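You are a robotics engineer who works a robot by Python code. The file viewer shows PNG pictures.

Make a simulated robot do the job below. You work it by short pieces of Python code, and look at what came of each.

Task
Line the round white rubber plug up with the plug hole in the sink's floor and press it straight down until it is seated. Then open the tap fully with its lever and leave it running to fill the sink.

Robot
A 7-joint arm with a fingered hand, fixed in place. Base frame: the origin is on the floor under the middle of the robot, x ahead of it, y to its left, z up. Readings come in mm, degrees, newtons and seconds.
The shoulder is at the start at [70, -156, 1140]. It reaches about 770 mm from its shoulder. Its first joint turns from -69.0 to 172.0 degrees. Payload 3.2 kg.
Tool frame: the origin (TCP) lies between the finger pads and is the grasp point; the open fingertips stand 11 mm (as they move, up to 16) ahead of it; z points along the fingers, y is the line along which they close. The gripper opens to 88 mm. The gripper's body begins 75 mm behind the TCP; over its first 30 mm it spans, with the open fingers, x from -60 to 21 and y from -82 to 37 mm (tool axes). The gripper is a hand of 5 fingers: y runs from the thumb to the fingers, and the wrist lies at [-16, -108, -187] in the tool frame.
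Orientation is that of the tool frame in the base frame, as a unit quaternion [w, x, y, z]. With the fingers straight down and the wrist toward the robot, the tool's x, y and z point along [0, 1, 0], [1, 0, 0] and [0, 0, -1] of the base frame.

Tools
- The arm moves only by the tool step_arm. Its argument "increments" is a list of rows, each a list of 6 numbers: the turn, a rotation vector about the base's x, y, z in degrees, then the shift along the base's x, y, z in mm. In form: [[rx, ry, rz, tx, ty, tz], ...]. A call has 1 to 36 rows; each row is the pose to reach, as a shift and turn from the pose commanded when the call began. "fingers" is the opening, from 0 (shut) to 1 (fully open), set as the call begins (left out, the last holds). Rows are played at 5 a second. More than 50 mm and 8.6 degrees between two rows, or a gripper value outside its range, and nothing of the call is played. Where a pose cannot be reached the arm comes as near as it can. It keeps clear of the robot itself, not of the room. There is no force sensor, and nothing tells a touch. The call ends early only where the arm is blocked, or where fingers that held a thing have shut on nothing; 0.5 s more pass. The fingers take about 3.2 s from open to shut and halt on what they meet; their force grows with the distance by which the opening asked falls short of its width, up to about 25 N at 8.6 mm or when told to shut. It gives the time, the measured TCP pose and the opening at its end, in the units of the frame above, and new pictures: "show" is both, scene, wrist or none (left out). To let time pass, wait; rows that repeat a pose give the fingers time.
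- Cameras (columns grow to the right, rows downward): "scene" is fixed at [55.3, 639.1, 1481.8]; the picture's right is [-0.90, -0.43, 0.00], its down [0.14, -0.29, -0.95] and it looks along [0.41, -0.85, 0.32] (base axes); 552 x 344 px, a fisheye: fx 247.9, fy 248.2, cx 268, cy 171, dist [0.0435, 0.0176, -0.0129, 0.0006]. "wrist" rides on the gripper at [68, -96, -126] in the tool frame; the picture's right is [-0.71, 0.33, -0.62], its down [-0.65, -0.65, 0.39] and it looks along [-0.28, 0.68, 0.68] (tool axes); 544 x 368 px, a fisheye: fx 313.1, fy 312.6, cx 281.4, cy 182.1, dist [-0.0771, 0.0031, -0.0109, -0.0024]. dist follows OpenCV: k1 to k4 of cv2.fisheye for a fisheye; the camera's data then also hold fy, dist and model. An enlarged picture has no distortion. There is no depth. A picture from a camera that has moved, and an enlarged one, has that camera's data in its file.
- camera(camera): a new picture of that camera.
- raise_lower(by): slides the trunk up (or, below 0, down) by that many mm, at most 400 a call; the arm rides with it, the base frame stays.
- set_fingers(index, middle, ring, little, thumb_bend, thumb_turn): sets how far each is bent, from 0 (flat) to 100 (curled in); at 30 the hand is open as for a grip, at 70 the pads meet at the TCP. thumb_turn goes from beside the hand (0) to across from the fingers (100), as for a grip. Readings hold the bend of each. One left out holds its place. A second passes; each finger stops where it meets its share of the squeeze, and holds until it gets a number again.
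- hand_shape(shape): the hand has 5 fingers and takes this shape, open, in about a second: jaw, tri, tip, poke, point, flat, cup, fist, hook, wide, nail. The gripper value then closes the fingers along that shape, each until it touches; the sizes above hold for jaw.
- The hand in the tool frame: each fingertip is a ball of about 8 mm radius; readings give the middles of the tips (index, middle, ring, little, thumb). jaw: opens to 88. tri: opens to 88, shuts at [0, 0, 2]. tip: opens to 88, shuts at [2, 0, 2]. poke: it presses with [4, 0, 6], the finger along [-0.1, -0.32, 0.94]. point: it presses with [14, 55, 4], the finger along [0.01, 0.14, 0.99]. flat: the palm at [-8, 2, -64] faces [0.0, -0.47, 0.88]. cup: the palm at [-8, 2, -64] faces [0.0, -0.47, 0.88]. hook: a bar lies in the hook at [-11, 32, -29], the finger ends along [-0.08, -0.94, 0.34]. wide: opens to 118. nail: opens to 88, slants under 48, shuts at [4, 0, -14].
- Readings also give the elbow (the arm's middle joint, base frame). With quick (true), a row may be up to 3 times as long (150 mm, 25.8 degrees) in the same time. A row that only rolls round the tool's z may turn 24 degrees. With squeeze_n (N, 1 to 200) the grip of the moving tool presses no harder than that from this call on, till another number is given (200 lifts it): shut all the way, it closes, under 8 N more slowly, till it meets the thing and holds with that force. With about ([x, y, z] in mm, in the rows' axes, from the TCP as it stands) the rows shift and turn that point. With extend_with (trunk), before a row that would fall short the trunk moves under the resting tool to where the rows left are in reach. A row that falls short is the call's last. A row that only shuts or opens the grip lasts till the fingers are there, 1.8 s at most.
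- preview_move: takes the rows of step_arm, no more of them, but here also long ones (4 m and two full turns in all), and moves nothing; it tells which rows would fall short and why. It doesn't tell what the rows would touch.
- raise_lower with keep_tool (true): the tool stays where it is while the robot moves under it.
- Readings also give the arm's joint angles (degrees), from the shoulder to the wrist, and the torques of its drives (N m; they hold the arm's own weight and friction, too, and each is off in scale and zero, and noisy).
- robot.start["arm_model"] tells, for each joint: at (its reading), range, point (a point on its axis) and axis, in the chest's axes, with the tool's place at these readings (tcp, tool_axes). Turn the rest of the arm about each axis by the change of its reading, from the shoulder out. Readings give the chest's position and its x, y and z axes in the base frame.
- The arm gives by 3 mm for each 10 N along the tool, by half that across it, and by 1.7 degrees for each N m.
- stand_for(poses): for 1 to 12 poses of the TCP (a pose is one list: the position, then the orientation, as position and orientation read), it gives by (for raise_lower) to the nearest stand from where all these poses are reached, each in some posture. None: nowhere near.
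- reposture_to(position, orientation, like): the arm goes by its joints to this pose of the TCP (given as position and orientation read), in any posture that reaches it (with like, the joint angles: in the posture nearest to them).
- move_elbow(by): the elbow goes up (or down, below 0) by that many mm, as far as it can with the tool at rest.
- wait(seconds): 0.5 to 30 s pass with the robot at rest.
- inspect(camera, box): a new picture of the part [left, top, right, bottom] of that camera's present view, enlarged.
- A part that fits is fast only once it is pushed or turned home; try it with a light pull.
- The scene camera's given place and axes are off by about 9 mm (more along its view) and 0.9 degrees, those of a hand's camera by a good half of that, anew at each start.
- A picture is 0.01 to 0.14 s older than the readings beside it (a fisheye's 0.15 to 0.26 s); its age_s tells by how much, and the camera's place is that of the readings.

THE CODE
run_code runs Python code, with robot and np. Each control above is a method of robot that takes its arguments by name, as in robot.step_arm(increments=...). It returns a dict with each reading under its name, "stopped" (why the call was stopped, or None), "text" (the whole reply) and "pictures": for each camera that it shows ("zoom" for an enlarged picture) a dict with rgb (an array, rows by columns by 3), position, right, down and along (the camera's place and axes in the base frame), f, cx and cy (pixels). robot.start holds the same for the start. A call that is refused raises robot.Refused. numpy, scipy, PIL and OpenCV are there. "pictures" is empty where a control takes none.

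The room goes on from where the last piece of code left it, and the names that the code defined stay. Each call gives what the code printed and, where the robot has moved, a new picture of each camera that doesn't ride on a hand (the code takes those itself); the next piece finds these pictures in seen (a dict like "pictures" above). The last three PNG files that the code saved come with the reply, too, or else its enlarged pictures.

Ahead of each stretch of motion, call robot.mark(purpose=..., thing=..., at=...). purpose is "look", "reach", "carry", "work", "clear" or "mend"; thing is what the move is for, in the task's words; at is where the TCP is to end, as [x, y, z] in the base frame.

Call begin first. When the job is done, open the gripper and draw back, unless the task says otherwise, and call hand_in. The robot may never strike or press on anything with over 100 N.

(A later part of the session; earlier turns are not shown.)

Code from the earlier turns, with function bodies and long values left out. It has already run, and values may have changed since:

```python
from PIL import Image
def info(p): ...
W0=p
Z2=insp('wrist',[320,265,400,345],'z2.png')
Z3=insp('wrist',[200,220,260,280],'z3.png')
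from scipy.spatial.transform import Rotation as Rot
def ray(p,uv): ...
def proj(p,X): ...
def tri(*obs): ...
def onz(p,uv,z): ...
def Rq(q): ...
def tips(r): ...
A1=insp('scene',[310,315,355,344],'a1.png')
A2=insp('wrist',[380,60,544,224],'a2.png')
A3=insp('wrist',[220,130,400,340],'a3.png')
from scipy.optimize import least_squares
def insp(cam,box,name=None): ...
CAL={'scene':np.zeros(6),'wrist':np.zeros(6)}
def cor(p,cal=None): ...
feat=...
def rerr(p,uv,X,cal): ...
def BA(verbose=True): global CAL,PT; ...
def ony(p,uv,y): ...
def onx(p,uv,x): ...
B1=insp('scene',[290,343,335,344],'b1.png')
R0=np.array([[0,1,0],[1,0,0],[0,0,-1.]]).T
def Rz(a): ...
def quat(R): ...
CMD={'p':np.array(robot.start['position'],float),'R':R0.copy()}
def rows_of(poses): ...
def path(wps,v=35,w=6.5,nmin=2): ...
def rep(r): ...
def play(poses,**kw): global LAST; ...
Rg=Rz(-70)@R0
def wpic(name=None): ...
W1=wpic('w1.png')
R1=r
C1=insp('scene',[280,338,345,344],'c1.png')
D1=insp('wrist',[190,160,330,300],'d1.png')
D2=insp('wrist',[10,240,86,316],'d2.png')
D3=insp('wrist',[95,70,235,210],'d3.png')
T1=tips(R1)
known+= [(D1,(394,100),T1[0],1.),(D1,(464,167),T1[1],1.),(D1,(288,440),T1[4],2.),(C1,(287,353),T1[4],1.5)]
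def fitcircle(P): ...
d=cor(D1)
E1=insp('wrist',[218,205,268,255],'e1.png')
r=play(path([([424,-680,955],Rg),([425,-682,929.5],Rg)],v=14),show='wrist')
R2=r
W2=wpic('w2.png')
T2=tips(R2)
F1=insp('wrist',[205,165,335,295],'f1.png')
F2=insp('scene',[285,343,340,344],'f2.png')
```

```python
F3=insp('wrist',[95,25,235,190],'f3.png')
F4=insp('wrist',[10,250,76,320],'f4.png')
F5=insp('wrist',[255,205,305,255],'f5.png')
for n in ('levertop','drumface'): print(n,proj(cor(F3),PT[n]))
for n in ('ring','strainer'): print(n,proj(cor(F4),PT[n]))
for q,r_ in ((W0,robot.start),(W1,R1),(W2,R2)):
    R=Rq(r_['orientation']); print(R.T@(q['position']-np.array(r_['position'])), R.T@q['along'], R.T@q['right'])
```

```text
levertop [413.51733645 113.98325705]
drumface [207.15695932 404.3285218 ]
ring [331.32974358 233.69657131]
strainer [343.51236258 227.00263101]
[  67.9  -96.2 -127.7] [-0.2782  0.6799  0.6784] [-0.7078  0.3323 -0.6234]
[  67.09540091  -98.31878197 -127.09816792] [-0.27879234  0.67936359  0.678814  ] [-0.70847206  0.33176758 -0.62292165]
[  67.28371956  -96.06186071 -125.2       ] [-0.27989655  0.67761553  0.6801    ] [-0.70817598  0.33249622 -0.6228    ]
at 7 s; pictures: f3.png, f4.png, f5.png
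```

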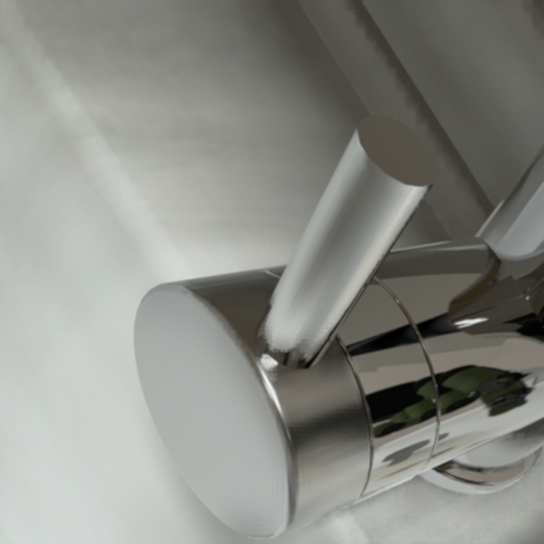

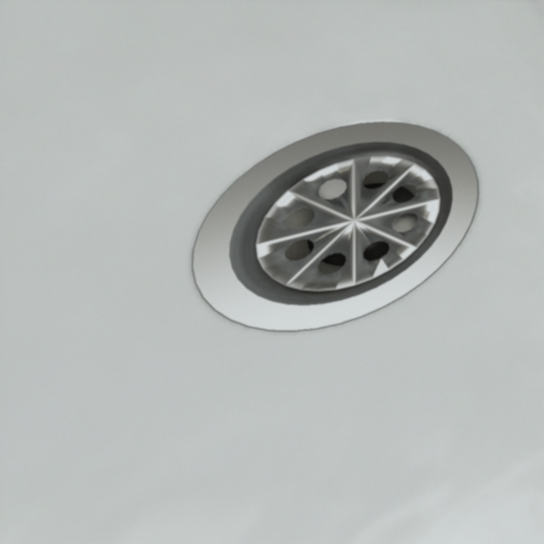

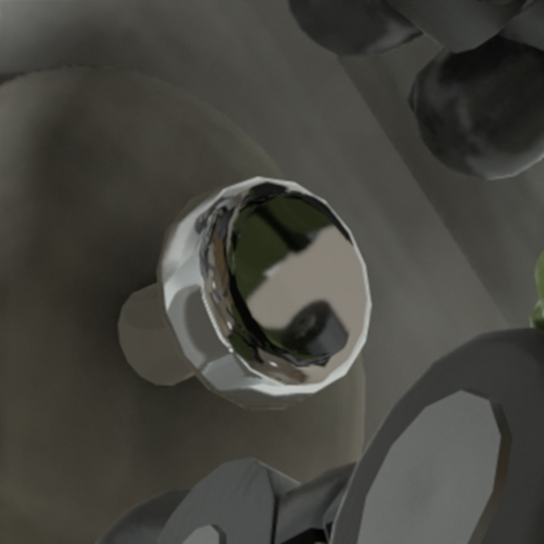

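```python
CAMT=np.array([68,-96,-126.])
ST={}
def station(name,r,w,cmd,Rc,pics):
    R=Rq(r['orientation'])
    pos=(np.array(r['position'])+(w['position']-R@CAMT)+np.array(cmd))/3
    ST[name]=dict(p=pos,R=R,off=np.zeros(3))
    for q in pics: tag(q,name)
def tag(q,name):
    q['st']=name; q.setdefault('raw',np.array(q['position'])); q['position']=ST[name]['p']+ST[name]['R']@CAMT; return q
station('s0',robot.start,dict(W0),[263.2,-368.5,1131.6],R0,[W0,Z2,Z3,A2,A3])
station('s1',R1,dict(W1),[415.5,-667.4,985.8],Rg,[W1,D1,D2,D3,E1])
station('s2',R2,dict(W2),[424.5,-682.6,930.0],Rg,[W2,F1,F3,F4,F5])
CMD['p']=np.array([424.5,-682.6,930.0])
OFF={n:np.zeros(3) for n in ST}
def cor(p,cal=None,off=None):
    c=(cal or CAL)[p['cam']]
    M=np.array([p['right'],p['down'],p['along']],float).T
    M2=M@Rot.from_rotvec(np.radians(c[3:])).as_matrix()
    q=dict(p); q['position']=np.array(p['position'])+M@c[:3]+((off or OFF).get(p.get('st'),0)); q['right'],q['down'],q['along']=M2.T
    return q
def rerr(p,uv,X,cal=None,off=None):
    o,d=ray(cor(p,cal,off),uv); return (X-o)-d*((X-o)@d)
ft0=np.array(robot.start['fingertips']); ft1=np.array(R1['fingertips'])
known=[(A1,(396,425),'s0',ft0[4],2),(A1,(133,367),'s0',ft0[0],2),(A3,(243,91),'s0',ft0[0],2),(A3,(276,131),'s0',ft0[1],2),(A3,(324,165),'s0',ft0[2],2),
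       (D1,(394,100),'s1',ft1[0],2),(D1,(464,167),'s1',ft1[1],2),(D1,(288,440),'s1',ft1[4],3),(C1,(287,353),'s1',ft1[4],2)]
feat['knob']=[(B1,(281.5,394),.6),(Z2,(271,184),.6),(E1,(299,257),.4),(F5,(298,278),.4)]
feat['plugc']=[(B1,(286,451),1.),(D1,(162,285),1.5)]
feat['ring']=[(Z3,(284.5,272),.8),(D2,(350.5,223),1.2),(F4,(335.5,226.5),1.2)]
feat['strainer']=[(Z3,(272,278),.8),(D2,(362,219),.7),(F4,(354,220),.7)]
feat['levertop']=[(B1,(96,239),.6),(D3,(305,165),.3),(F3,(396.5,151),.3)]
feat['drumface']=[(B1,(91,396),1),(D3,(158,360),1.2),(F3,(211,410),1.5)]
def BA():
    global CAL,PT,OFF
    names=list(feat); sn=list(ST); k=12+3*len(sn)
    x0=np.concatenate([CAL['scene'],CAL['wrist'],np.zeros(3*len(sn))]+[tri(*[(cor(p),uv) for p,uv,s in feat[n]])[0] for n in names])
    def un(x): return {'scene':x[:6],'wrist':x[6:12]},{n:x[12+3*i:15+3*i] for i,n in enumerate(sn)}
    def res(x):
        cal,off=un(x)
        r=[x[:6]/np.array([5,5,8,.55,.55,.55]),x[6:12]/np.array([3,3,4,.32,.32,.32]),x[12:k]/.6]
        for p,uv,st,X,s in known: r.append(rerr(p,uv,ST[st]['p']+off[st]+ST[st]['R']@X,cal,off)/s)
        for i,n in enumerate(names):
            for p,uv,s in feat[n]: r.append(rerr(p,uv,x[k+3*i:k+3+3*i],cal,off)/s)
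        return np.concatenate(r)
    s=least_squares(res,x0); x=s.x; sd=np.sqrt(np.diag(np.linalg.inv(s.jac.T@s.jac)))
    CAL,OFF=un(x); PT={n:x[k+3*i:k+3+3*i] for i,n in enumerate(names)}
    print('cal',np.round(x[:12],2),'cost',round(s.cost,1),{n:(ST[n]['p']+OFF[n]).round(1).tolist() for n in sn})
    for i,n in enumerate(names): print(n,np.round(PT[n],1),'sd',np.round(sd[k+3*i:k+3+3*i],1),[round(float(np.linalg.norm(rerr(p,uv,PT[n]))),1) for p,uv,_ in feat[n]])
    print('known',[round(float(np.linalg.norm(rerr(p,uv,ST[st]['p']+OFF[st]+ST[st]['R']@X))),1) for p,uv,st,X,_ in known])
BA()
print('knob in tool',ST['s2']['R'].T@(PT['knob']-ST['s2']['p']-OFF['s2']))
f=cor(F5); print('head dia',np.linalg.norm(onz(f,(258,177),PT['knob'][2]-2)-onz(f,(305,395),PT['knob'][2]-2)))
```

```text
cal [ 0.27 -6.31  3.21  0.1  -0.34 -0.55 -2.63  0.29 -9.32 -0.28  0.12 -0.09] cost 26.3 {'s0': [262.7, -369.0, 1131.6], 's1': [415.3, -666.1, 984.1], 's2': [425.3, -683.3, 931.7]}
knob [ 425.6 -685.3  927.1] sd [0.8 1.5 1.5] [0.4, 0.5, 0.8, 0.4]
collar [ 524.4 -502.  1252.6] sd [3.2 3.4 1.9] [0.6, 0.6]
fl [ 800.2 -238.5  898.7] sd [9.3 6.2 7.2] [3.2, 3.2]
fr [ 216.  -236.5  899.4] sd [4.6 5.7 7.8] [4.4, 4.4]
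plugc [ 424.6 -682.6  903.8] sd [1.3 2.8 2.3] [0.4, 0.9]
ring [ 509.6 -528.5  615.1] sd [2.  1.9 3.4] [1.1, 1.3, 1.3]
strainer [ 511.2 -531.7  600.4] sd [1.9 1.8 3.3] [0.7, 0.6, 0.9]
levertop [ 509.2 -630.7  998.7] sd [1.3 2.2 1.9] [0.6, 0.4, 0.4]
drumface [ 510.8 -623.7  932.7] sd [1.4 2.3 2.3] [0.3, 0.5, 0.5]
known [2.5, 0.8, 1.2, 1.3, 1.4, 0.6, 0.8, 1.3, 2.9]
knob in tool [-0.41100589  1.96020733  4.5364149 ]
head dia 20.280532537386662
at 7 s; pictures: none, as the robot has not moved
```

```python
pg=CMD['p']+Rg@np.array([-0.2,1.0,5.5])
robot.mark(purpose='reach',thing='round white rubber plug',at=pg.round(0).tolist())
r=play([(pg,Rg)])
r=play([(pg,Rg)],fingers=0); R3=r
print(r['fingertips'])
W3=wpic()
G1=insp('wrist',[205,165,335,295],'g1.png')
G2=insp('scene',[285,343,340,344],'g2.png')
```

```text
{'stopped': None, 'time_s': 7.4, 'position': [424.9, -684.8, 924.5], 'orientation': [-0.001, 0.985, 0.174, -0.001], 'width': 47.2, 'bend': [48.0, 48.0, 95.0, 96.0, 49.0, 100.0], 'joint angles': [94.5, 81.0, 77.6, 48.1, -110.0, -56.2, 45.8], 'joint torques': [6.3, -1.38, 4.26, -0.89, -0.57, 0.96, 0.05], 'elbow': [138.0, -397.0, 1139.6], 'chest position': [0.4, -3.4, 1139.6]}
meas-cmd [ 0.2 -1.2  0. ] [0.09 0.13 0.04]
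{'stopped': None, 'time_s': 9.7, 'position': [424.8, -684.2, 925.7], 'orientation': [0.0, 0.985, 0.174, 0.0], 'width': 13.2, 'bend': [59.0, 61.0, 98.0, 99.0, 67.0, 100.0], 'joint angles': [94.6, 81.1, 77.6, 48.2, -110.1, -56.2, 45.8], 'joint torques': [5.98, -1.33, 4.1, -0.37, -0.48, 0.67, 0.08], 'elbow': [138.0, -397.0, 1139.6], 'chest position': [-0.1, -3.0, 1139.7]}
meas-cmd [ 0.1 -0.6  1.2] [0.   0.   0.04]
[[10.3, 19.2, 3.5], [-4.8, 16.8, 2.9], [-27.8, -4.2, -51.2], [-40.3, -6.6, -56.1], [0.6, -9.9, 1.5]]
at 10 s; pictures: scene, g1.png, g2.png
```

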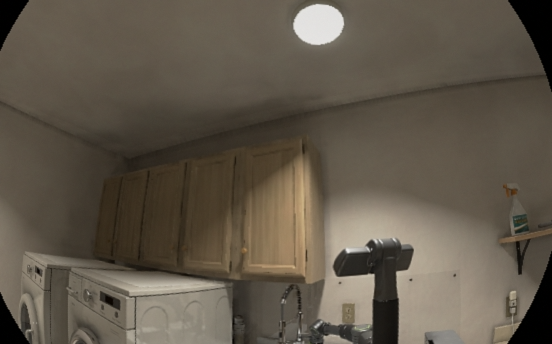

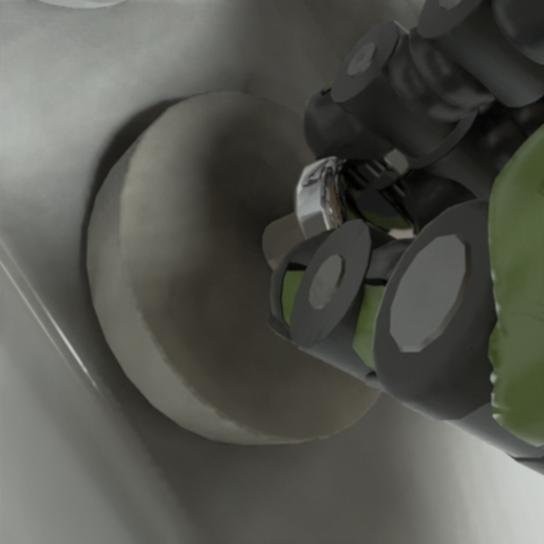

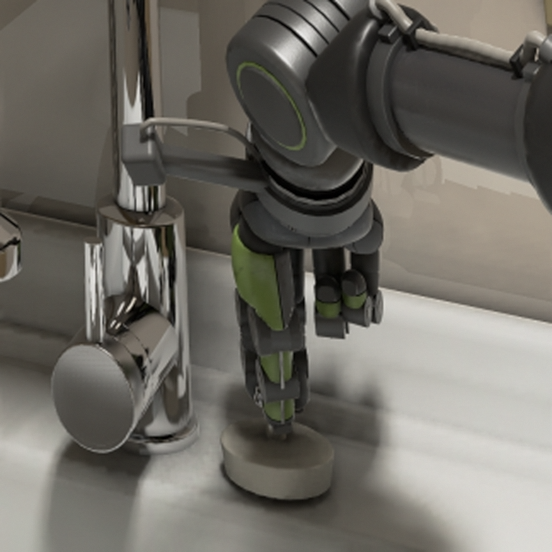

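```python
G3=insp('wrist',[220,185,315,280]); G4=insp('scene',[290,343,332,344])
station('s3',R3,dict(W3),CMD['p']+[0,0,1],Rg,[W3,G1,G3]); OFF['s3']=np.zeros(3)
from PIL import ImageDraw
def show(q,name,crop=None,s=2,gamma=0.7,curves=(),grid=50):
    a=(255*(q['rgb']/255.)**gamma).astype(np.uint8); im=Image.fromarray(a)
    crop=crop or (0,0,a.shape[1],a.shape[0]); im=im.crop(crop); im=im.resize((int(im.width*s),int(im.height*s)),Image.BICUBIC); d=ImageDraw.Draw(im)
    if grid:
        for u in range((crop[0]//grid+1)*grid,crop[2],grid): d.line([((u+.5-crop[0])*s,0),((u+.5-crop[0])*s,8)],fill='yellow'); d.text(((u-crop[0])*s,10),str(u),fill='yellow')
        for v in range((crop[1]//grid+1)*grid,crop[3],grid): d.line([(0,(v+.5-crop[1])*s),(8,(v+.5-crop[1])*s)],fill='yellow'); d.text((10,(v-crop[1])*s-4),str(v),fill='yellow')
    c=cor(q)
    for P,col in curves:
        for X in P:
            u,v=proj(c,X); u=(u+.5-crop[0])*s; v=(v+.5-crop[1])*s; d.ellipse([u-1.2,v-1.2,u+1.2,v+1.2],fill=col)
    im.save(name)
def circ(c,n,r,N=60):
    n=np.array(n,float)/np.linalg.norm(n); a=np.cross(n,[1,0.1,0]); a/=np.linalg.norm(a); b=np.cross(n,a); t=np.linspace(0,2*np.pi,N,endpoint=False)
    return np.array(c)+r*(np.outer(np.cos(t),a)+np.outer(np.sin(t),b))
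show(G3,'g3.png'); show(G2,'g4.png',crop=(200,370,360,530),s=6,grid=10); show(B1,'g5.png',crop=(200,370,360,530),s=6,grid=10)
```

```text
at 10 s; pictures: g3.png, g4.png, g5.png
```

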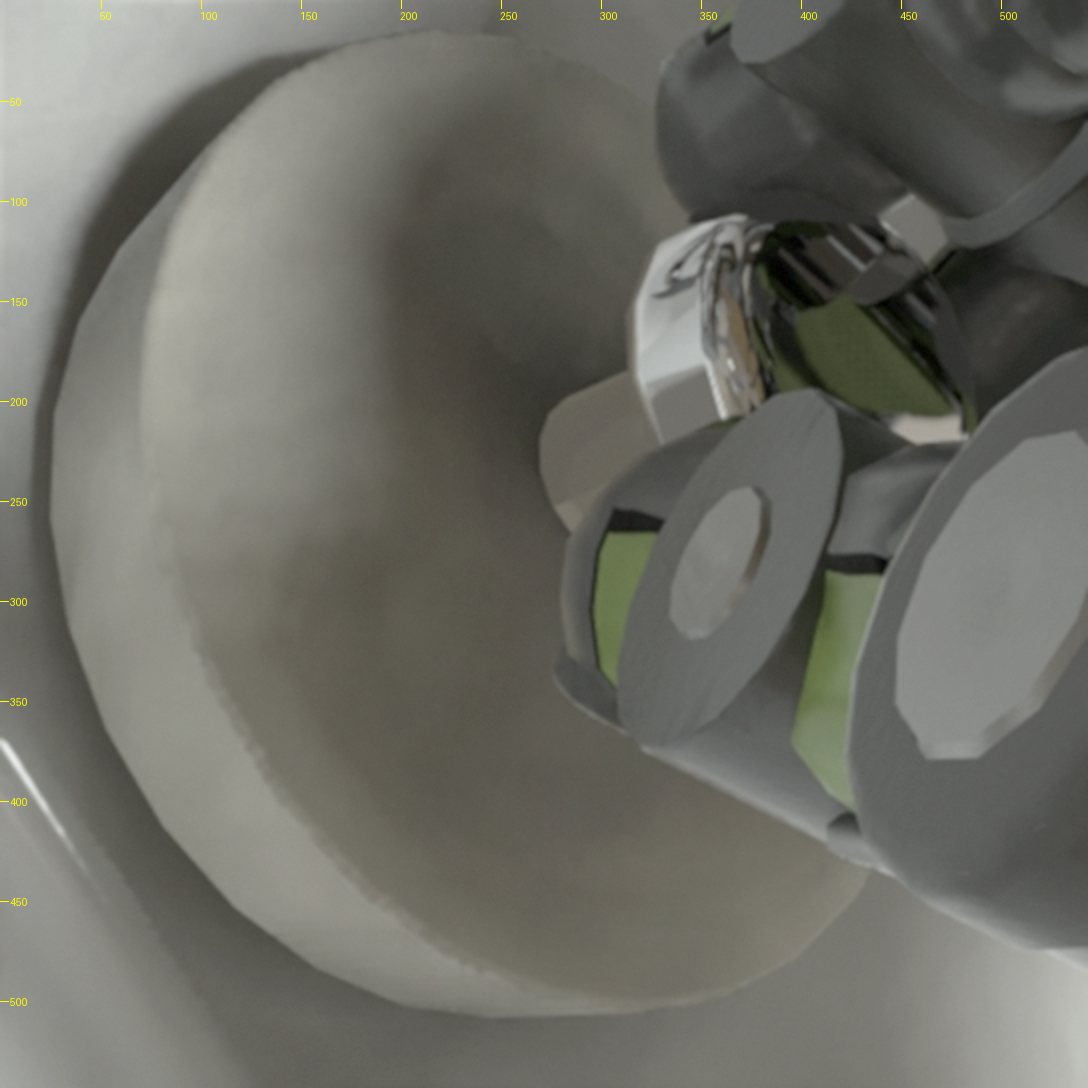

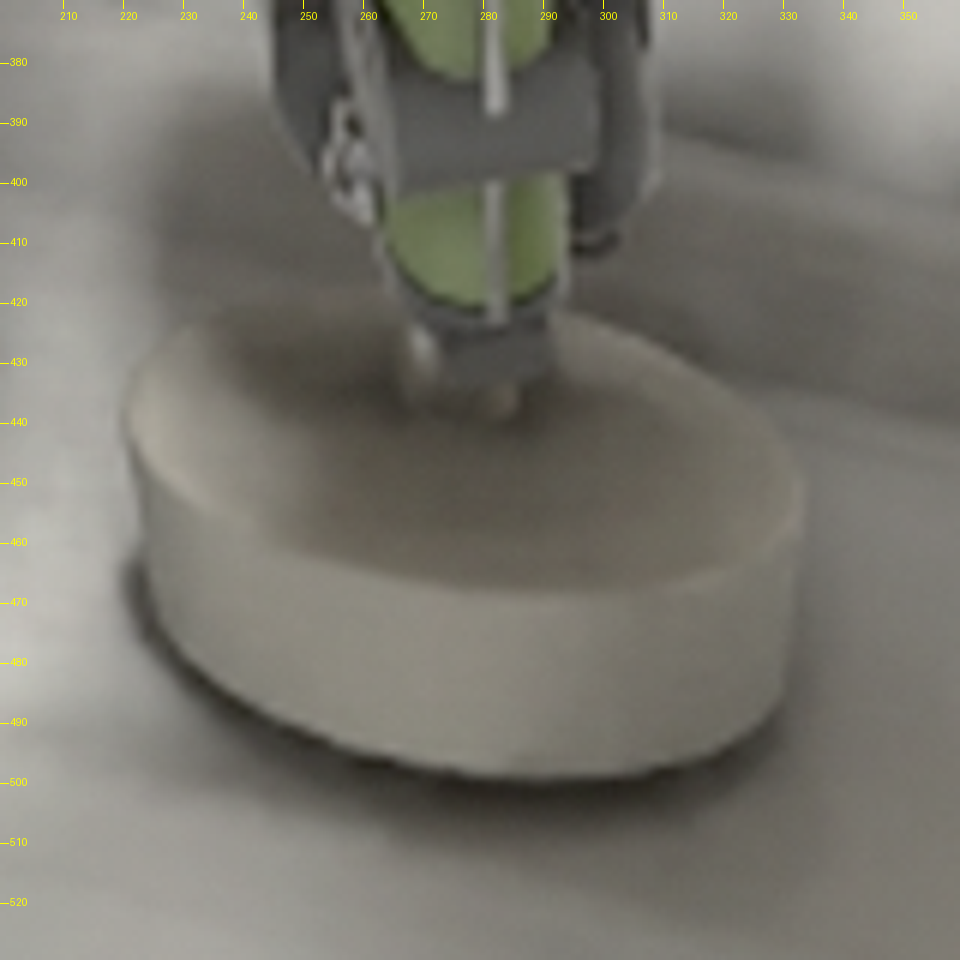

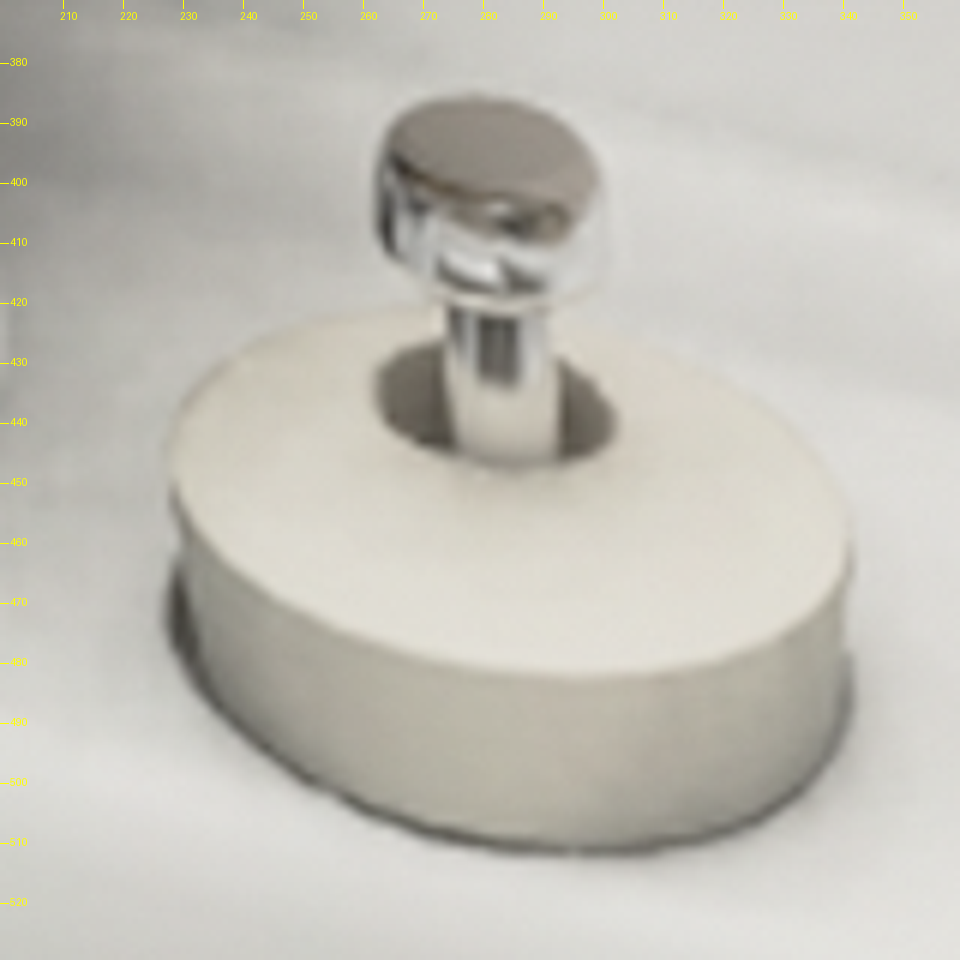

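```python
def uv(pts,o=(0,0),s=1): return [((a)/s+o[0]-.5*(s>1),(b)/s+o[1]-.5*(s>1)) for a,b in pts]
o=(200,370)
rest=[(B1,'top',uv([(168,455),(185,410),(240,355),(330,317),(600,322),(700,357),(790,425),(845,500),(850,560),(800,628),(700,668),(580,680),(450,665),(320,625),(220,560),(175,500)],o,6)),
      (B1,'bot',uv([(195,650),(240,722),(320,787),(450,835),(580,850),(700,832),(790,785),(835,715)],o,6)),
      (F1,'top',[(200,134),(150,146),(103,192),(84,250),(82,310),(100,375),(140,435),(180,470),(290,170),(370,330)]),
      (F1,'bot',[(66,237),(54,300),(60,360),(85,415),(120,452)]),
      (D1,'top',[(150,154),(215,180),(279,295),(250,377),(170,416),(85,178)]),
      (D1,'bot',[(30,290),(36,335),(62,378)])]
held=[(G2,'top',uv([(122,415),(140,372),(190,330),(570,310),(660,343),(750,405),(800,480),(785,535),(700,578),(550,596),(400,583),(270,540),(170,485)],o,6)),
      (G2,'bot',uv([(150,590),(190,660),(290,725),(420,765),(560,778),(680,760),(760,720)],o,6)),
      (G3,'top',uv([(440,31),(340,50),(270,90),(200,170),(155,280),(140,420),(165,550),(215,680),(290,820),(385,905),(480,970),(620,1005),(740,990),(810,945),(865,880),(560,52),(640,100)],s=2)),
      (G3,'bot',uv([(125,245),(78,325),(54,420),(50,515),(68,620),(105,725),(163,825),(233,905),(315,967),(405,1004),(495,1017)],s=2))]
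from scipy import ndimage as ndi
def ringpts(q,c,r,N=24,win=5,dark_out=False):
    g=ndi.gaussian_filter(q['rgb'].astype(float).mean(2),0.8); cq=cor(q); out=[]
    for t in np.linspace(0,2*np.pi,N,endpoint=False):
        e=np.array([np.cos(t),np.sin(t),0]); a=proj(cq,c+e*(r+win)); b=proj(cq,c+e*(r-win)); L=np.linspace(a,b,200)
        if L.min()<0 or L.max()>g.shape[0]-1: continue
        v=ndi.map_coordinates(g,[L[:,1],L[:,0]],order=1); dv=v[:5].mean()-v
        i=np.argmax(dv>10)
        if i==0: continue
        step=np.linalg.norm(b-a)/200; pk=dv[i:i+int(4/step)].max(); i=np.argmax(dv>pk/2); out.append(tuple(L[i]))
    return out
ringobs=[(q,ringpts(q,np.array([510,-530,615.]),42,win=6)) for q in (Z3,D2,F4)]
print([len(p) for q,p in ringobs])
def rays(q,pts,cal=None,off=None):
    c=cor(q,cal,off); P=np.array(pts,float); D=np.outer((P[:,0]-c['cx'])/c['f'],c['right'])+np.outer((P[:,1]-c['cy'])/c['f'],c['down'])+c['along']
    return c['position'],D/np.linalg.norm(D,axis=1)[:,None]
def cerr(q,pts,c,n,r,cal=None,off=None):
    o,D=rays(q,pts,cal,off); X=o+D*(((c-o)@n)/(D@n))[:,None]; e=X-c; rr=np.linalg.norm(e,axis=1); u=e/rr[:,None]; t=np.cross(n,u); m=np.cross(t,D); m/=np.linalg.norm(m,axis=1)[:,None]
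    return (rr-r)*np.abs((m*u).sum(1))
def nrm(a): v=np.array([a[0],a[1],1.]); return v/np.linalg.norm(v)
UP=np.array([0,0,1.])
knobobs=[(B1,(280.7,394.2),.5),(Z2,(271,184),.7),(E1,(299,257),.5),(F5,(298,278),.5)]
strobs=list(feat['strainer'])
for n in ('knob','plugc','ring','strainer'): feat.pop(n,None)
G=dict(rest=np.array([425,-684,904.]),dims=np.array([29.,27.5,13,24]),held=np.array([0,0,20.,0,0]),hole=np.array([510,-530,615,42,14.]))
extra=[]
def BA():
    global CAL,PT,OFF,G
    var={'scene':CAL['scene'],'wrist':CAL['wrist'],**{'o_'+n:np.zeros(6) for n in ST},**G,**{'p_'+n:tri(*[(cor(p),u) for p,u,s in feat[n]])[0] for n in feat}}
    for n in ST: var['o_'+n]=np.zeros(3)
    ks=list(var); ix=np.cumsum([0]+[len(var[k]) for k in ks])
    un=lambda x:{k:x[ix[i]:ix[i+1]] for i,k in enumerate(ks)}
    def res(x,parts=False):
        v=un(x); cal=v; off={n:v['o_'+n] for n in ST}; r={}
        r['prior']=np.concatenate([v['scene']/np.array([5,5,8,.55,.55,.55]),v['wrist']/np.array([3,3,4,.32,.32,.32])]); r['st']=np.concatenate([off[n]/.6 for n in ST])
        r['known']=np.concatenate([rerr(p,u,ST[st]['p']+off[st]+ST[st]['R']@X,cal,off)/s for p,u,st,X,s in known])
        r['feat']=np.concatenate([rerr(p,u,v['p_'+n],cal,off)/s for n in feat for p,u,s in feat[n]])
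        r1,r2,h,hk=v['dims']
        r['rest']=np.concatenate([cerr(q,p,v['rest']-UP*h*(k=='bot'),UP,r1 if k=='top' else r2,cal,off)/.5 for q,k,p in rest]+[rerr(p,u,v['rest']+UP*hk,cal,off)/s for p,u,s in knobobs])
        c=ST['s3']['p']+off['s3']+ST['s3']['R']@v['held'][:3]; n=-ST['s3']['R']@nrm(v['held'][3:])
        r['held']=np.concatenate([cerr(q,p,c-n*h*(k=='bot'),n,r1 if k=='top' else r2,cal,off)/.5 for q,k,p in held])
        H=v['hole']
        r['ring']=np.concatenate([cerr(q,p,H[:3],UP,H[3],cal,off)/1.5 for q,p in ringobs]+[rerr(p,u,H[:3]-UP*H[4],cal,off)/s for p,u,s in strobs])
        for i,fn in enumerate(extra): r['x%d'%i]=fn(v,cal,off)
        return r if parts else np.concatenate(list(r.values()))
    s=least_squares(res,np.concatenate([var[k] for k in ks]),loss='soft_l1',f_scale=2,x_scale='jac'); v=un(s.x); sd=un(np.sqrt(np.diag(np.linalg.pinv(s.jac.T@s.jac))))
    CAL={k:v[k] for k in('scene','wrist')}; OFF={n:v['o_'+n] for n in ST}; G={k:v[k] for k in G}; PT={n:v['p_'+n] for n in feat}
    for k in ks: print(k,v[k].round(2),'sd',sd[k].round(2))
    print({k:(round(float((x**2).sum()),1),len(x)) for k,x in res(s.x,True).items()})
BA()
print('tilt',np.degrees(np.arctan(G['held'][3:])))
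```

```text
[24, 24, 24]
scene [-0.75 -7.78  6.8   0.02 -0.13 -0.43] sd [3.98 4.79 6.4  0.18 0.24 0.21]
wrist [-2.77  0.43 -9.94 -0.32  0.06 -0.24] sd [0.9  1.11 2.23 0.2  0.16 0.23]
o_s0 [-0.02 -0.19  0.13] sd [0.58 0.6  0.58]
o_s1 [-0.01 -0.28 -1.79] sd [0.41 0.46 0.82]
o_s2 [-0.31  0.24  2.96] sd [0.41 0.47 0.83]
o_s3 [ 0.33  0.24 -0.35] sd [0.46 0.59 0.58]
rest [ 425.24 -684.49  903.28] sd [0.79 1.65 1.68]
dims [29.49 27.41 12.69 24.63] sd [0.19 0.26 0.28 0.44]
held [ 1.800e+00  7.720e+00  2.022e+01  1.000e-02 -6.000e-02] sd [0.96 1.61 1.69 0.01 0.01]
hole [ 509.51 -530.66  613.78   43.92   11.3 ] sd [1.71 1.97 3.   0.31 1.58]
p_collar [ 522.3  -500.42 1253.3 ] sd [3.13 3.4  1.98]
p_fl [ 798.16 -238.27  900.57] sd [9.43 6.4  7.17]
p_fr [ 215.83 -236.75  900.21] sd [4.82 5.75 7.78]
p_levertop [ 508.1  -628.94 1000.61] sd [1.27 2.31 2.  ]
p_drumface [ 509.93 -622.55  934.23] sd [1.37 2.5  2.4 ]
{'prior': (12.5, 12), 'st': (34.8, 12), 'known': (4.4, 27), 'feat': (5.4, 36), 'rest': (20.7, 60), 'held': (6.8, 48), 'ring': (2.4, 81)}
tilt [ 0.59315152 -3.52433395]
at 10 s; pictures: none, as the robot has not moved
```

```python
import inspect as _i
LAG={'s1':np.array([-70,128,80.])/166,'s2':np.array([0,0,1.])}
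def stres(n,o):
    if n in LAG:
        a=o@LAG[n]; return (o-a*LAG[n])/.6+LAG[n]*a/6
    return o/.6
def BA():
    global CAL,PT,OFF,G
    var={'scene':CAL['scene'],'wrist':CAL['wrist'],**{'o_'+n:np.zeros(3) for n in ST},**G,**{'p_'+n:tri(*[(cor(p),u) for p,u,s in feat[n]])[0] for n in feat}}
    ks=list(var); ix=np.cumsum([0]+[len(var[k]) for k in ks])
    un=lambda x:{k:x[ix[i]:ix[i+1]] for i,k in enumerate(ks)}
    def res(x,parts=False):
        v=un(x); cal=v; off={n:v['o_'+n] for n in ST}; r={}
        r['prior']=np.concatenate([v['scene']/np.array([5,5,8,.55,.55,.55]),v['wrist']/np.array([3,3,5,.32,.32,.32])]); r['st']=np.concatenate([stres(n,off[n]) for n in ST])
        r['known']=np.concatenate([rerr(p,u,ST[st]['p']+off[st]+ST[st]['R']@X,cal,off)/s for p,u,st,X,s in known])
        r['feat']=np.concatenate([rerr(p,u,v['p_'+n],cal,off)/s for n in feat for p,u,s in feat[n]])
        r1,r2,h,hk=v['dims']
        r['rest']=np.concatenate([cerr(q,p,v['rest']-UP*h*(k=='bot'),UP,r1 if k=='top' else r2,cal,off)/.5 for q,k,p in rest]+[rerr(p,u,v['rest']+UP*hk,cal,off)/s for p,u,s in knobobs])
        c=ST['s3']['p']+off['s3']+ST['s3']['R']@v['held'][:3]; n=-ST['s3']['R']@nrm(v['held'][3:])
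        r['held']=np.concatenate([cerr(q,p,c-n*h*(k=='bot'),n,r1 if k=='top' else r2,cal,off)/.5 for q,k,p in held])
        H=v['hole']
        r['ring']=np.concatenate([cerr(q,p,H[:3],UP,H[3],cal,off)/1.5 for q,p in ringobs]+[rerr(p,u,H[:3]-UP*H[4],cal,off)/s for p,u,s in strobs])
        for i,fn in enumerate(extra): r['x%d'%i]=fn(v,cal,off)
        return r if parts else np.concatenate(list(r.values()))
    s=least_squares(res,np.concatenate([var[k] for k in ks]),loss='soft_l1',f_scale=2,x_scale='jac'); v=un(s.x); sd=un(np.sqrt(np.diag(np.linalg.pinv(s.jac.T@s.jac))))
    CAL={k:v[k] for k in('scene','wrist')}; OFF={n:v['o_'+n] for n in ST}; G={k:v[k] for k in G}; PT={n:v['p_'+n] for n in feat}
    for k in ks: print(k,v[k].round(2),'sd',sd[k].round(2))
    print({k:(round(float((x**2).sum()),1),len(x)) for k,x in res(s.x,True).items()})
np.set_printoptions(suppress=True,linewidth=200)
BA(); print('tilt',np.degrees(np.arctan(G['held'][3:])))
AM=robot.start['arm_model']
def FK(q,chest):
    R=np.eye(3); t=np.zeros(3); pts=[]; ax=[]
    for i in range(7):
        p=np.array(AM['point'][i]); a=np.array(AM['axis'][i]); a=a/np.linalg.norm(a)
        pts.append(R@p+t+chest); ax.append(R@a)
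        Ri=Rot.from_rotvec(a*np.radians(q[i]-AM['at'][i])).as_matrix(); t=t+R@(p-Ri@p); R=R@Ri
    return R@np.array(AM['tcp'])+t+chest,R@np.array(AM['tool_axes']).T,np.array(pts),np.array(ax)
def JAC(q,chest):
    p,R,P,A=FK(q,chest); return np.vstack([np.cross(A,p-P).T,A.T])
def IK(q,p,R,chest):
    q=np.array(q,float)
    for _ in range(100):
        p0,R0_,P,A=FK(q,chest); e=np.concatenate([p-p0,200*Rot.from_matrix(R@R0_.T).as_rotvec()])
        if np.linalg.norm(e)<.05: break
        J=JAC(q,chest); J[3:]*=200; dq=J.T@np.linalg.solve(J@J.T+25*np.eye(6),e); q+=np.clip(np.degrees(dq),-4,4)
    return q,np.linalg.norm(e)
ch=np.array(R3['chest position']); print(FK(R3['joint angles'],ch)[0],FK(R3['joint angles'],ch)[2].round(0))
def rimclear(P):
    L=np.linspace(P[3],P[5],40); best=1e9
    for x,y,z_ in L:
        dh=max(0,min(x-275,728-x,y+625,-300-y)); dv=max(0,z_-900); best=min(best,np.hypot(dh,dv))
    return round(best)
for dz in (0,-50,-100):
  for yaw in (-40,-55,-70):
    q=R3['joint angles']; c=ch+[0,0,dz]
    for p,R in path([([424,-684,960],Rg),([415,-590,955],Rg),([440,-540,820],Rz(yaw)@R0),([504,-526,625],Rz(yaw)@R0)]):
        q,e=IK(q,p,R,c)
    P=FK(q,c)[2]; print(dz,yaw,q.round(0),round(e,1),'elbow',P[3].round(0),'wrist',P[5].round(0),'clear',rimclear(P))
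```

```text
scene [-0.62 -6.56  8.02  0.07 -0.1  -0.4 ] sd [3.99 4.64 6.52 0.18 0.24 0.21]
wrist [ -3.08   0.66 -10.15  -0.31   0.12  -0.4 ] sd [0.9  1.12 2.27 0.21 0.16 0.25]
o_s0 [ 0.03 -0.26  0.24] sd [0.58 0.61 0.59]
o_s1 [ 0.43 -0.98 -1.3 ] sd [0.47 0.67 0.73]
o_s2 [-0.1   0.06  4.51] sd [0.42 0.56 0.75]
o_s3 [0.27 0.01 0.13] sd [0.46 0.57 0.54]
rest [ 425.32 -684.63  904.4 ] sd [0.81 1.72 1.69]
dims [29.41 27.32 12.68 24.65] sd [0.19 0.26 0.28 0.44]
held [ 2.06  6.83 19.26  0.01 -0.06] sd [0.97 1.64 1.7  0.01 0.01]
hole [ 508.39 -531.06  616.34   43.77   11.25] sd [1.75 2.05 3.02 0.31 1.58]
p_collar [ 521.61 -499.53 1253.97] sd [3.12 3.46 1.98]
p_fl [ 797.02 -238.39  901.57] sd [9.44 6.45 7.17]
p_fr [ 215.84 -237.6   900.68] sd [4.76 5.76 7.79]
p_levertop [ 507.82 -628.26 1002.21] sd [1.26 2.37 2.01]
p_drumface [ 509.77 -622.41  935.52] sd [1.37 2.58 2.41]
{'prior': (11.3, 12), 'st': (2.4, 12), 'known': (4.4, 27), 'feat': (4.4, 36), 'rest': (19.8, 60), 'held': (6.6, 48), 'ring': (1.4, 81)}
tilt [ 0.57442319 -3.56668691]
[ 425.06897193 -683.3204335   928.38802217] [[  70.  -91. 1140.]
 [  70. -156. 1140.]
 [  82. -230. 1141.]
 [ 136. -398. 1140.]
 [ 202. -474. 1134.]
 [ 373. -586. 1115.]
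 [ 384. -618. 1071.]]
0 -40 [ 49.  42.  81.  14. -72. -10.  13.] 17.9 elbow [ 220. -304. 1005.] wrist [ 406. -474.  835.] clear 40
0 -55 [ 53.  40.  67.  14. -93. -18.  58.] 12.2 elbow [ 230. -295. 1006.] wrist [ 425. -456.  838.] clear 51
0 -70 [ 52.  33.  72.   9. -97. -27.  73.] 49.5 elbow [ 241. -268.  995.] wrist [ 445. -418.  828.] clear 40
-50 -40 [ 64.  54.  59.  38. -89. -14.  46.] 0.0 elbow [ 212. -344. 1004.] wrist [ 411. -469.  812.] clear 31
-50 -55 [  65.   52.   59.   39. -108.  -24.   77.] 0.0 elbow [ 221. -337. 1004.] wrist [ 429. -447.  812.] clear 40
-50 -70 [  62.   46.   64.   31. -108.  -35.   87.] 0.0 elbow [ 234. -318.  991.] wrist [ 452. -430.  812.] clear 44
-100 -40 [  78.   65.   55.   55. -105.  -20.   58.] 0.0 elbow [ 191. -371.  997.] wrist [ 411. -469.  812.] clear 20
-100 -55 [  76.   62.   59.   55. -117.  -32.   81.] 0.0 elbow [ 199. -366.  993.] wrist [ 429. -447.  812.] clear 26
-100 -70 [  74.   58.   63.   51. -117.  -43.   92.] 0.0 elbow [ 214. -354.  985.] wrist [ 452. -430.  812.] clear 33
at 10 s; pictures: none, as the robot has not moved
```

```python
H1=insp('scene',[290,320,400,344]); P=FK(R3['joint angles'],ch)[2]
show(H1,'h1.png',curves=[(np.linspace(P[5],P[3],11),'red'),(np.linspace(P[1],P[3],11),'blue')])
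print(info(H1), (P[5]-cor(H1)['position'])@H1['along'],(P[3]-cor(H1)['position'])@H1['along'])
def Rplug(yaw,held=None):
    held=G['held'] if held is None else held
    n=nrm(held[3:]); a=np.cross(n,UP); A=Rot.from_rotvec(a/np.linalg.norm(a)*np.arcsin(np.linalg.norm(a))).as_matrix()
    return Rz(yaw)@R0@A
def tcp_for(c,yaw,held=None):
    held=G['held'] if held is None else held
    R=Rplug(yaw,held); return np.array(c)-R@held[:3],R
RNG=np.array(AM['range'])
def swivel(q,p,R,c,dz):
    z0=FK(q,c)[2][3][2]
    for _ in range(300):
        J=JAC(q,c); n=np.linalg.svd(J)[2][-1]; g=FK(q+n*.5,c)[2][3][2]-FK(q,c)[2][3][2]
        if abs(g)<.02: break
        q2,e=IK(q+n*np.sign(g*dz)*1.,p,R,c)
        if (q2<RNG[:,0]).any() or (q2>RNG[:,1]).any(): break
        q=q2
        if abs(FK(q,c)[2][3][2]-z0)>abs(dz): break
    return q
Hc=G['hole'][:3]
for dz in (-30,-60,-100):
  for yaw in (-40,-55,-70):
    q=R3['joint angles']; c=ch+[0,0,dz]
    for p,R in path([([424,-684,960],Rg),([415,-590,955],Rg),([440,-540,820],Rz(yaw)@R0),tcp_for(Hc+[0,0,0],yaw)]): q,e=IK(q,p,R,c)
    for up in (0,25,100):
        q2=swivel(q,p,R,c,up) if up else q
        P=FK(q2,c)[2]; print(dz,yaw,up,q2.round(0),round(e,1),'elbow',P[3].round(0),'wrist',P[5].round(0),'clear',rimclear(P))
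```

```text
{'position': [55.3, 639.1, 1481.8], 'right': [-0.9012, -0.4334, 0.0], 'down': [0.1392, -0.2896, -0.947], 'along': [0.4104, -0.8534, 0.3213], 'f': 939.9, 'cx': -93.5, 'cy': -462.4, 'age_s': 0.225, 'cam': 'scene'} 1050.333534681795 800.2698180958739
-30 -40 0 [  64.   53.   52.   40. -115.   -9.   78.] 0.0 elbow [ 214. -342. 1022.] wrist [ 400. -462.  815.] clear 36
-30 -40 25 [  73.   46.   24.   40. -130.   -3.  115.] 0.0 elbow [ 235. -328. 1032.] wrist [ 400. -462.  815.] clear 48
-30 -40 100 [  73.   46.   24.   40. -130.   -3.  115.] 0.0 elbow [ 235. -328. 1032.] wrist [ 400. -462.  815.] clear 48
-30 -55 0 [  63.   51.   58.   40. -122.  -24.   92.] 0.0 elbow [ 221. -334. 1018.] wrist [ 422. -436.  815.] clear 45
-30 -55 25 [ 75.  39.  12.  40. -95. -12. 105.] 0.0 elbow [ 255. -307. 1033.] wrist [ 422. -436.  815.] clear 65
-30 -55 100 [ 75.  39.  12.  40. -95. -12. 105.] 0.0 elbow [ 255. -307. 1033.] wrist [ 422. -436.  815.] clear 65
-30 -70 0 [  61.   44.   63.   31. -115.  -35.   95.] 0.0 elbow [ 236. -310. 1003.] wrist [ 450. -417.  815.] clear 51
-30 -70 25 [ 70.  34.  16.  31. -75. -25.  97.] 0.0 elbow [ 259. -291. 1015.] wrist [ 450. -417.  815.] clear 54
-30 -70 100 [ 70.  34.  16.  31. -75. -25.  97.] 0.0 elbow [ 259. -291. 1015.] wrist [ 450. -417.  815.] clear 54
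-60 -40 0 [  71.   61.   54.   51. -124.  -15.   80.] 0.0 elbow [ 199. -362. 1019.] wrist [ 400. -462.  815.] clear 29
-60 -40 25 [  86.   47.   12.   51. -156.   -4.  145.] 0.0 elbow [ 241. -335. 1040.] wrist [ 400. -462.  815.] clear 53
-60 -40 100 [  86.   47.   12.   51. -156.   -4.  145.] 0.0 elbow [ 241. -335. 1040.] wrist [ 400. -462.  815.] clear 53
-60 -55 0 [  70.   58.   58.   51. -127.  -28.   94.] 0.0 elbow [ 209. -355. 1015.] wrist [ 422. -436.  815.] clear 39
-60 -55 25 [  86.   44.   12.   51. -109.  -16.  112.] 0.0 elbow [ 252. -324. 1040.] wrist [ 422. -436.  815.] clear 66
-60 -55 100 [  87.   39.    4.   51. -105.  -12.  116.] 0.0 elbow [ 262. -313. 1042.] wrist [ 422. -436.  815.] clear 71
-60 -70 0 [  68.   52.   62.   45. -122.  -40.   99.] 0.0 elbow [ 225. -337. 1004.] wrist [ 450. -417.  815.] clear 48
-60 -70 25 [ 83.  37.  10.  45. -85. -26. 106.] 0.0 elbow [ 267. -303. 1029.] wrist [ 450. -417.  815.] clear 63
-60 -70 100 [ 83.  36.   7.  45. -81. -24. 106.] 0.0 elbow [ 270. -299. 1029.] wrist [ 450. -417.  815.] clear 61
-100 -40 0 [  80.   69.   55.   62. -124.  -21.   74.] 0.0 elbow [ 178. -380. 1005.] wrist [ 400. -462.  815.] clear 17
-100 -40 25 [  96.   59.   22.   62. -124.  -12.   94.] 0.0 elbow [ 209. -365. 1030.] wrist [ 400. -462.  815.] clear 37
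-100 -40 100 [ 100.   47.   -0.   62. -160.   -5.  151.] 0.0 elbow [ 243. -338. 1043.] wrist [ 400. -462.  815.] clear 55
-100 -55 0 [  78.   65.   58.   62. -129.  -34.   90.] 0.0 elbow [ 190. -373. 1000.] wrist [ 422. -436.  815.] clear 25
-100 -55 25 [  94.   57.   28.   62. -120.  -27.  101.] 0.0 elbow [ 218. -358. 1026.] wrist [ 422. -436.  815.] clear 46
-100 -55 100 [  99.   39.   -5.   62. -108.  -12.  120.] 0.0 elbow [ 265. -314. 1044.] wrist [ 422. -436.  815.] clear 73
-100 -70 0 [  76.   60.   62.   57. -125.  -46.   99.] 0.0 elbow [ 209. -359.  991.] wrist [ 449. -417.  815.] clear 35
-100 -70 25 [  90.   52.   32.   57. -111.  -38.  105.] 0.0 elbow [ 235. -344. 1017.] wrist [ 450. -417.  815.] clear 58
-100 -70 100 [ 96.  35.  -2.  57. -83. -24. 109.] 0.0 elbow [ 275. -301. 1035.] wrist [ 450. -417.  815.] clear 64
at 10 s; pictures: h1.png
```

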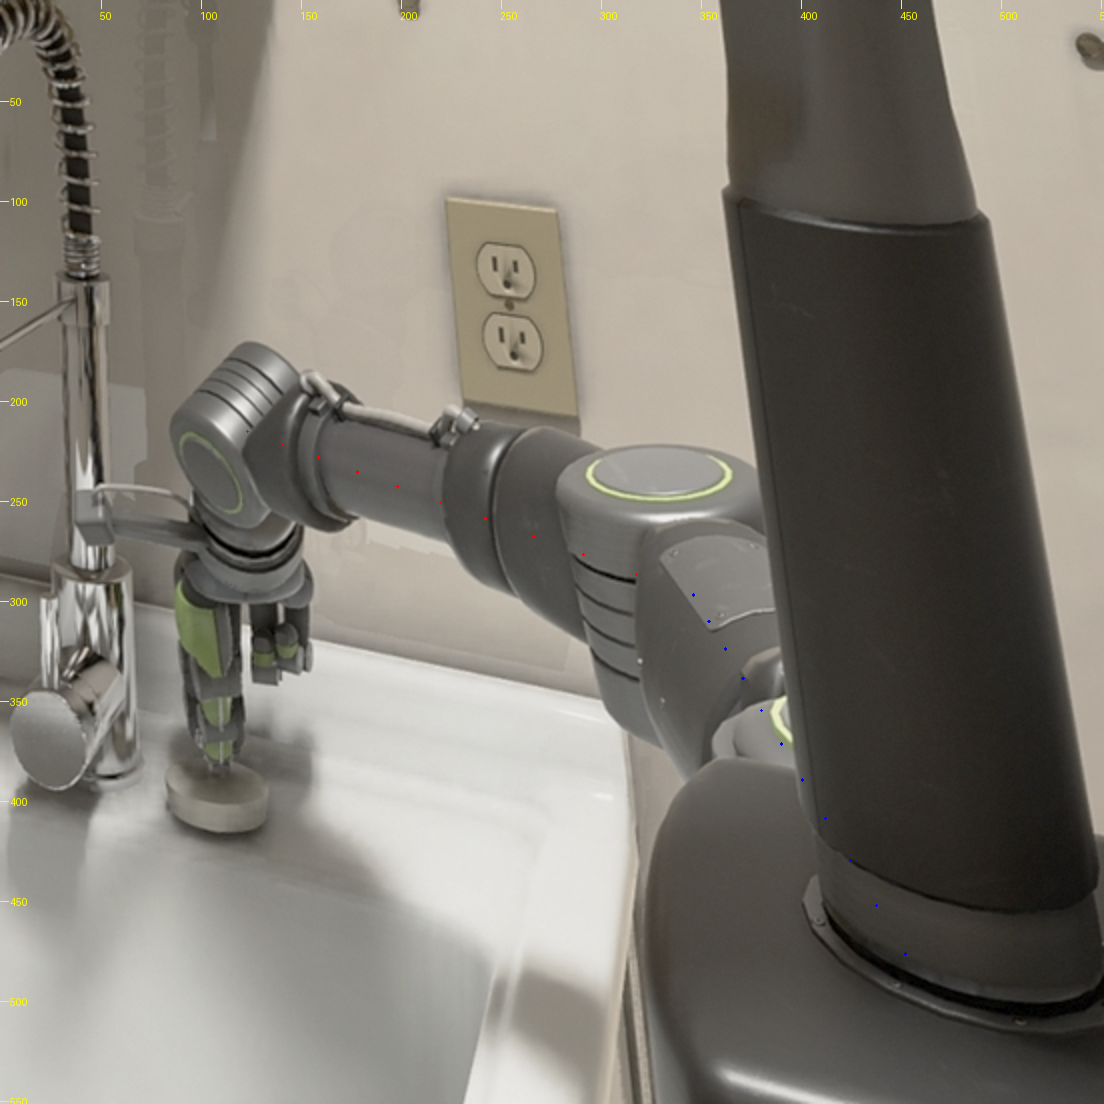

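```python
YAW=-62
ph,Rh=tcp_for(Hc+[0,0,150],YAW)
robot.mark(purpose='carry',thing='round white rubber plug',at=tcp_for(Hc+[0,0,15],YAW)[0].round(0).tolist())
ps=path([([423,-683,946],Rg),([408,-630,958],Rg),([412,-548,935],Rg),([440,-528,860],Rh),(ph,Rh)],v=26)
print(len(ps))
r=play(ps); R4=r
print(r['fingertips'])
W4=wpic('w4.png')
I1=insp('scene',[200,340,420,344],'i1.png')
P=FK(r['joint angles'],np.array(r['chest position']))[2]; print(P.round(0),rimclear(P))
```

```text
18
{'stopped': None, 'time_s': 13.9, 'position': [503.9, -524.0, 785.3], 'orientation': [0.029, 0.97, 0.242, 0.003], 'width': 11.7, 'bend': [58.0, 64.0, 100.0, 100.0, 67.0, 100.0], 'joint angles': [82.1, 71.0, 66.3, 69.9, -129.5, -48.4, 88.5], 'joint torques': [9.24, 1.15, 4.86, -1.16, -1.12, 0.07, 0.09], 'elbow': [171.6, -381.6, 1114.3], 'chest position': [0.5, -3.0, 1140.0]}
meas-cmd [0.9 0.9 0.1] [0.28 0.03 0.02]
[[10.3, 19.2, 3.5], [-7.0, 14.5, 2.9], [-29.1, -2.6, -55.8], [-41.4, -6.1, -60.3], [4.0, -9.8, 2.1]]
[[  71.  -91. 1140.]
 [  71. -156. 1141.]
 [  95. -227. 1137.]
 [ 174. -383. 1115.]
 [ 258. -415. 1071.]
 [ 436. -425.  967.]
 [ 452. -457.  926.]] 138
at 14 s; pictures: scene, w4.png, i1.png
```

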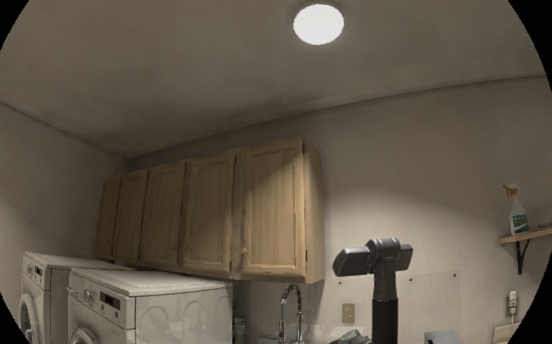

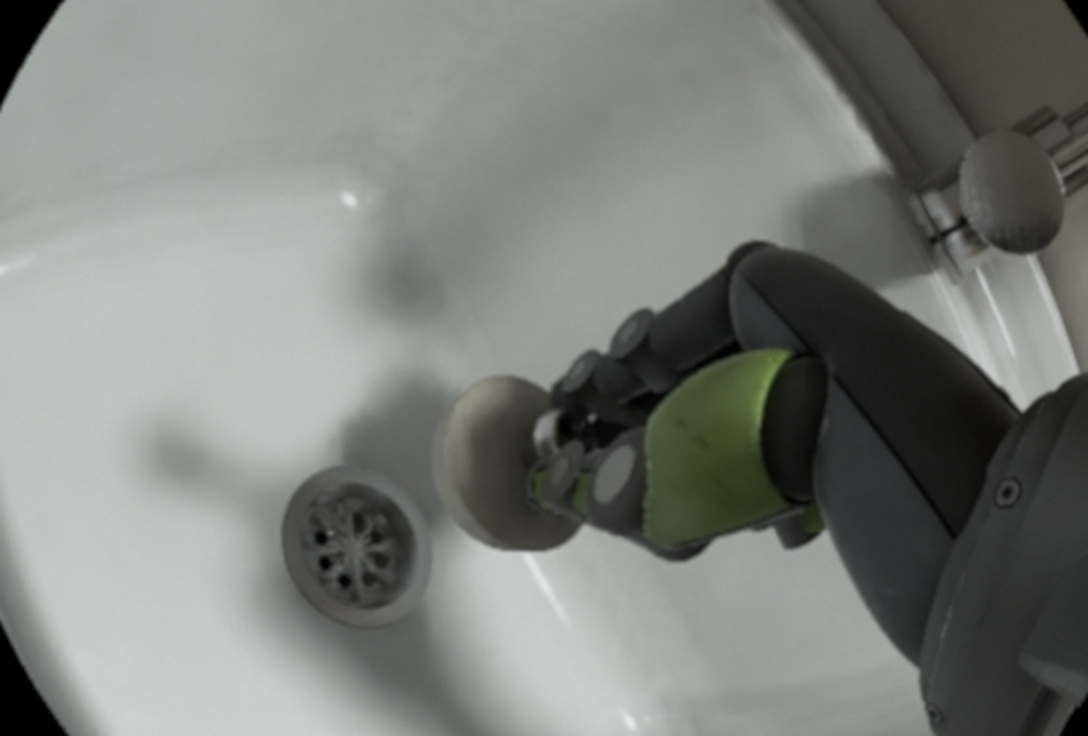

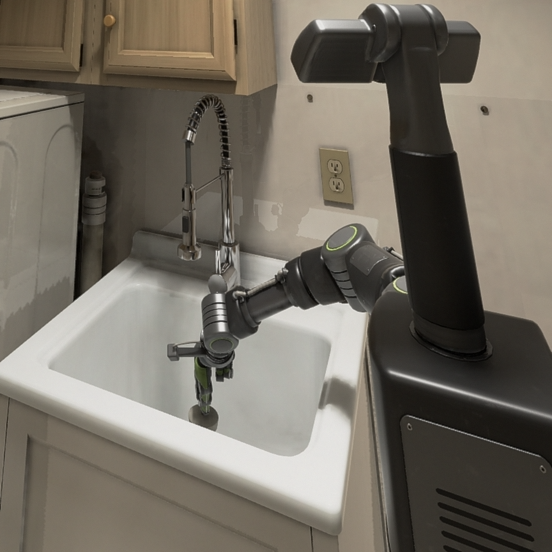

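```python
c=np.array(R4['chest position']); q=np.array(R4['joint angles']); p,R=FK(q,c)[:2]
for up in (40,60,70,80,100):
    q2=swivel(q,p,R,c,up); print(up,q2.round(0),FK(q2,c)[2][3].round(0))
r=robot.move_elbow(by=65); rep(r)
r=robot.raise_lower(by=-55); rep(r); R5=r
CMD['p']=CMD['p']+[0,0,-55]
print(r['fingertips'], np.array(r['position'])-CMD['p'])
W5=wpic('w5.png')
I2=insp('scene',[200,340,420,344],'i2.png')
J1=insp('wrist',[208,182,308,282]); show(J1,'j1.png')
P=FK(r['joint angles'],np.array(r['chest position']))[2]; print(P.round(0),rimclear(P))
```

```text
40 [ 107.   61.   25.   70. -117.  -38.   98.] [ 204. -368. 1155.]
60 [ 112.   51.    8.   70. -108.  -31.  103.] [ 228. -348. 1175.]
70 [ 113.   43.   -2.   70. -100.  -24.  107.] [ 248. -328. 1185.]
80 [112.  35. -12.  70. -90. -17. 108.] [ 267. -304. 1189.]
100 [112.  35. -12.  70. -90. -17. 108.] [ 267. -304. 1189.]
{'stopped': None, 'time_s': 15.4, 'position': [505.0, -522.9, 785.0], 'orientation': [0.029, 0.97, 0.241, 0.002], 'width': 7.7, 'bend': [54.0, 73.0, 100.0, 100.0, 75.0, 100.0], 'joint angles': [99.3, 65.8, 39.8, 69.5, -122.2, -42.7, 94.3], 'joint torques': [8.63, -1.44, 4.35, -2.48, -0.88, -0.11, 0.04], 'elbow': [188.2, -374.0, 1140.1], 'chest position': [0.2, -2.6, 1140.8]}
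{'stopped': None, 'time_s': 16.7, 'position': [504.0, -523.6, 730.8], 'orientation': [0.03, 0.97, 0.241, 0.003], 'width': 7.6, 'bend': [54.0, 73.0, 100.0, 100.0, 77.0, 100.0], 'joint angles': [99.9, 66.0, 39.4, 69.7, -122.1, -42.8, 94.1], 'joint torques': [8.6, -2.12, 4.13, -2.69, -0.77, 0.07, 0.03], 'elbow': [191.0, -374.2, 1085.9], 'chest position': [0.2, -2.9, 1085.2]}
[[10.8, 25.0, 2.9], [-10.2, 0.8, -0.5], [-29.1, -2.6, -55.8], [-41.7, -4.8, -61.2], [2.5, -3.8, 1.2]] [1.02260718 1.25631759 0.64425235]
[[  71.  -91. 1086.]
 [  71. -156. 1086.]
 [ 101. -225. 1091.]
 [ 190. -376. 1085.]
 [ 271. -410. 1036.]
 [ 436. -426.  913.]
 [ 452. -458.  871.]] 103
at 17 s; pictures: scene, w5.png, i2.png, j1.png
```

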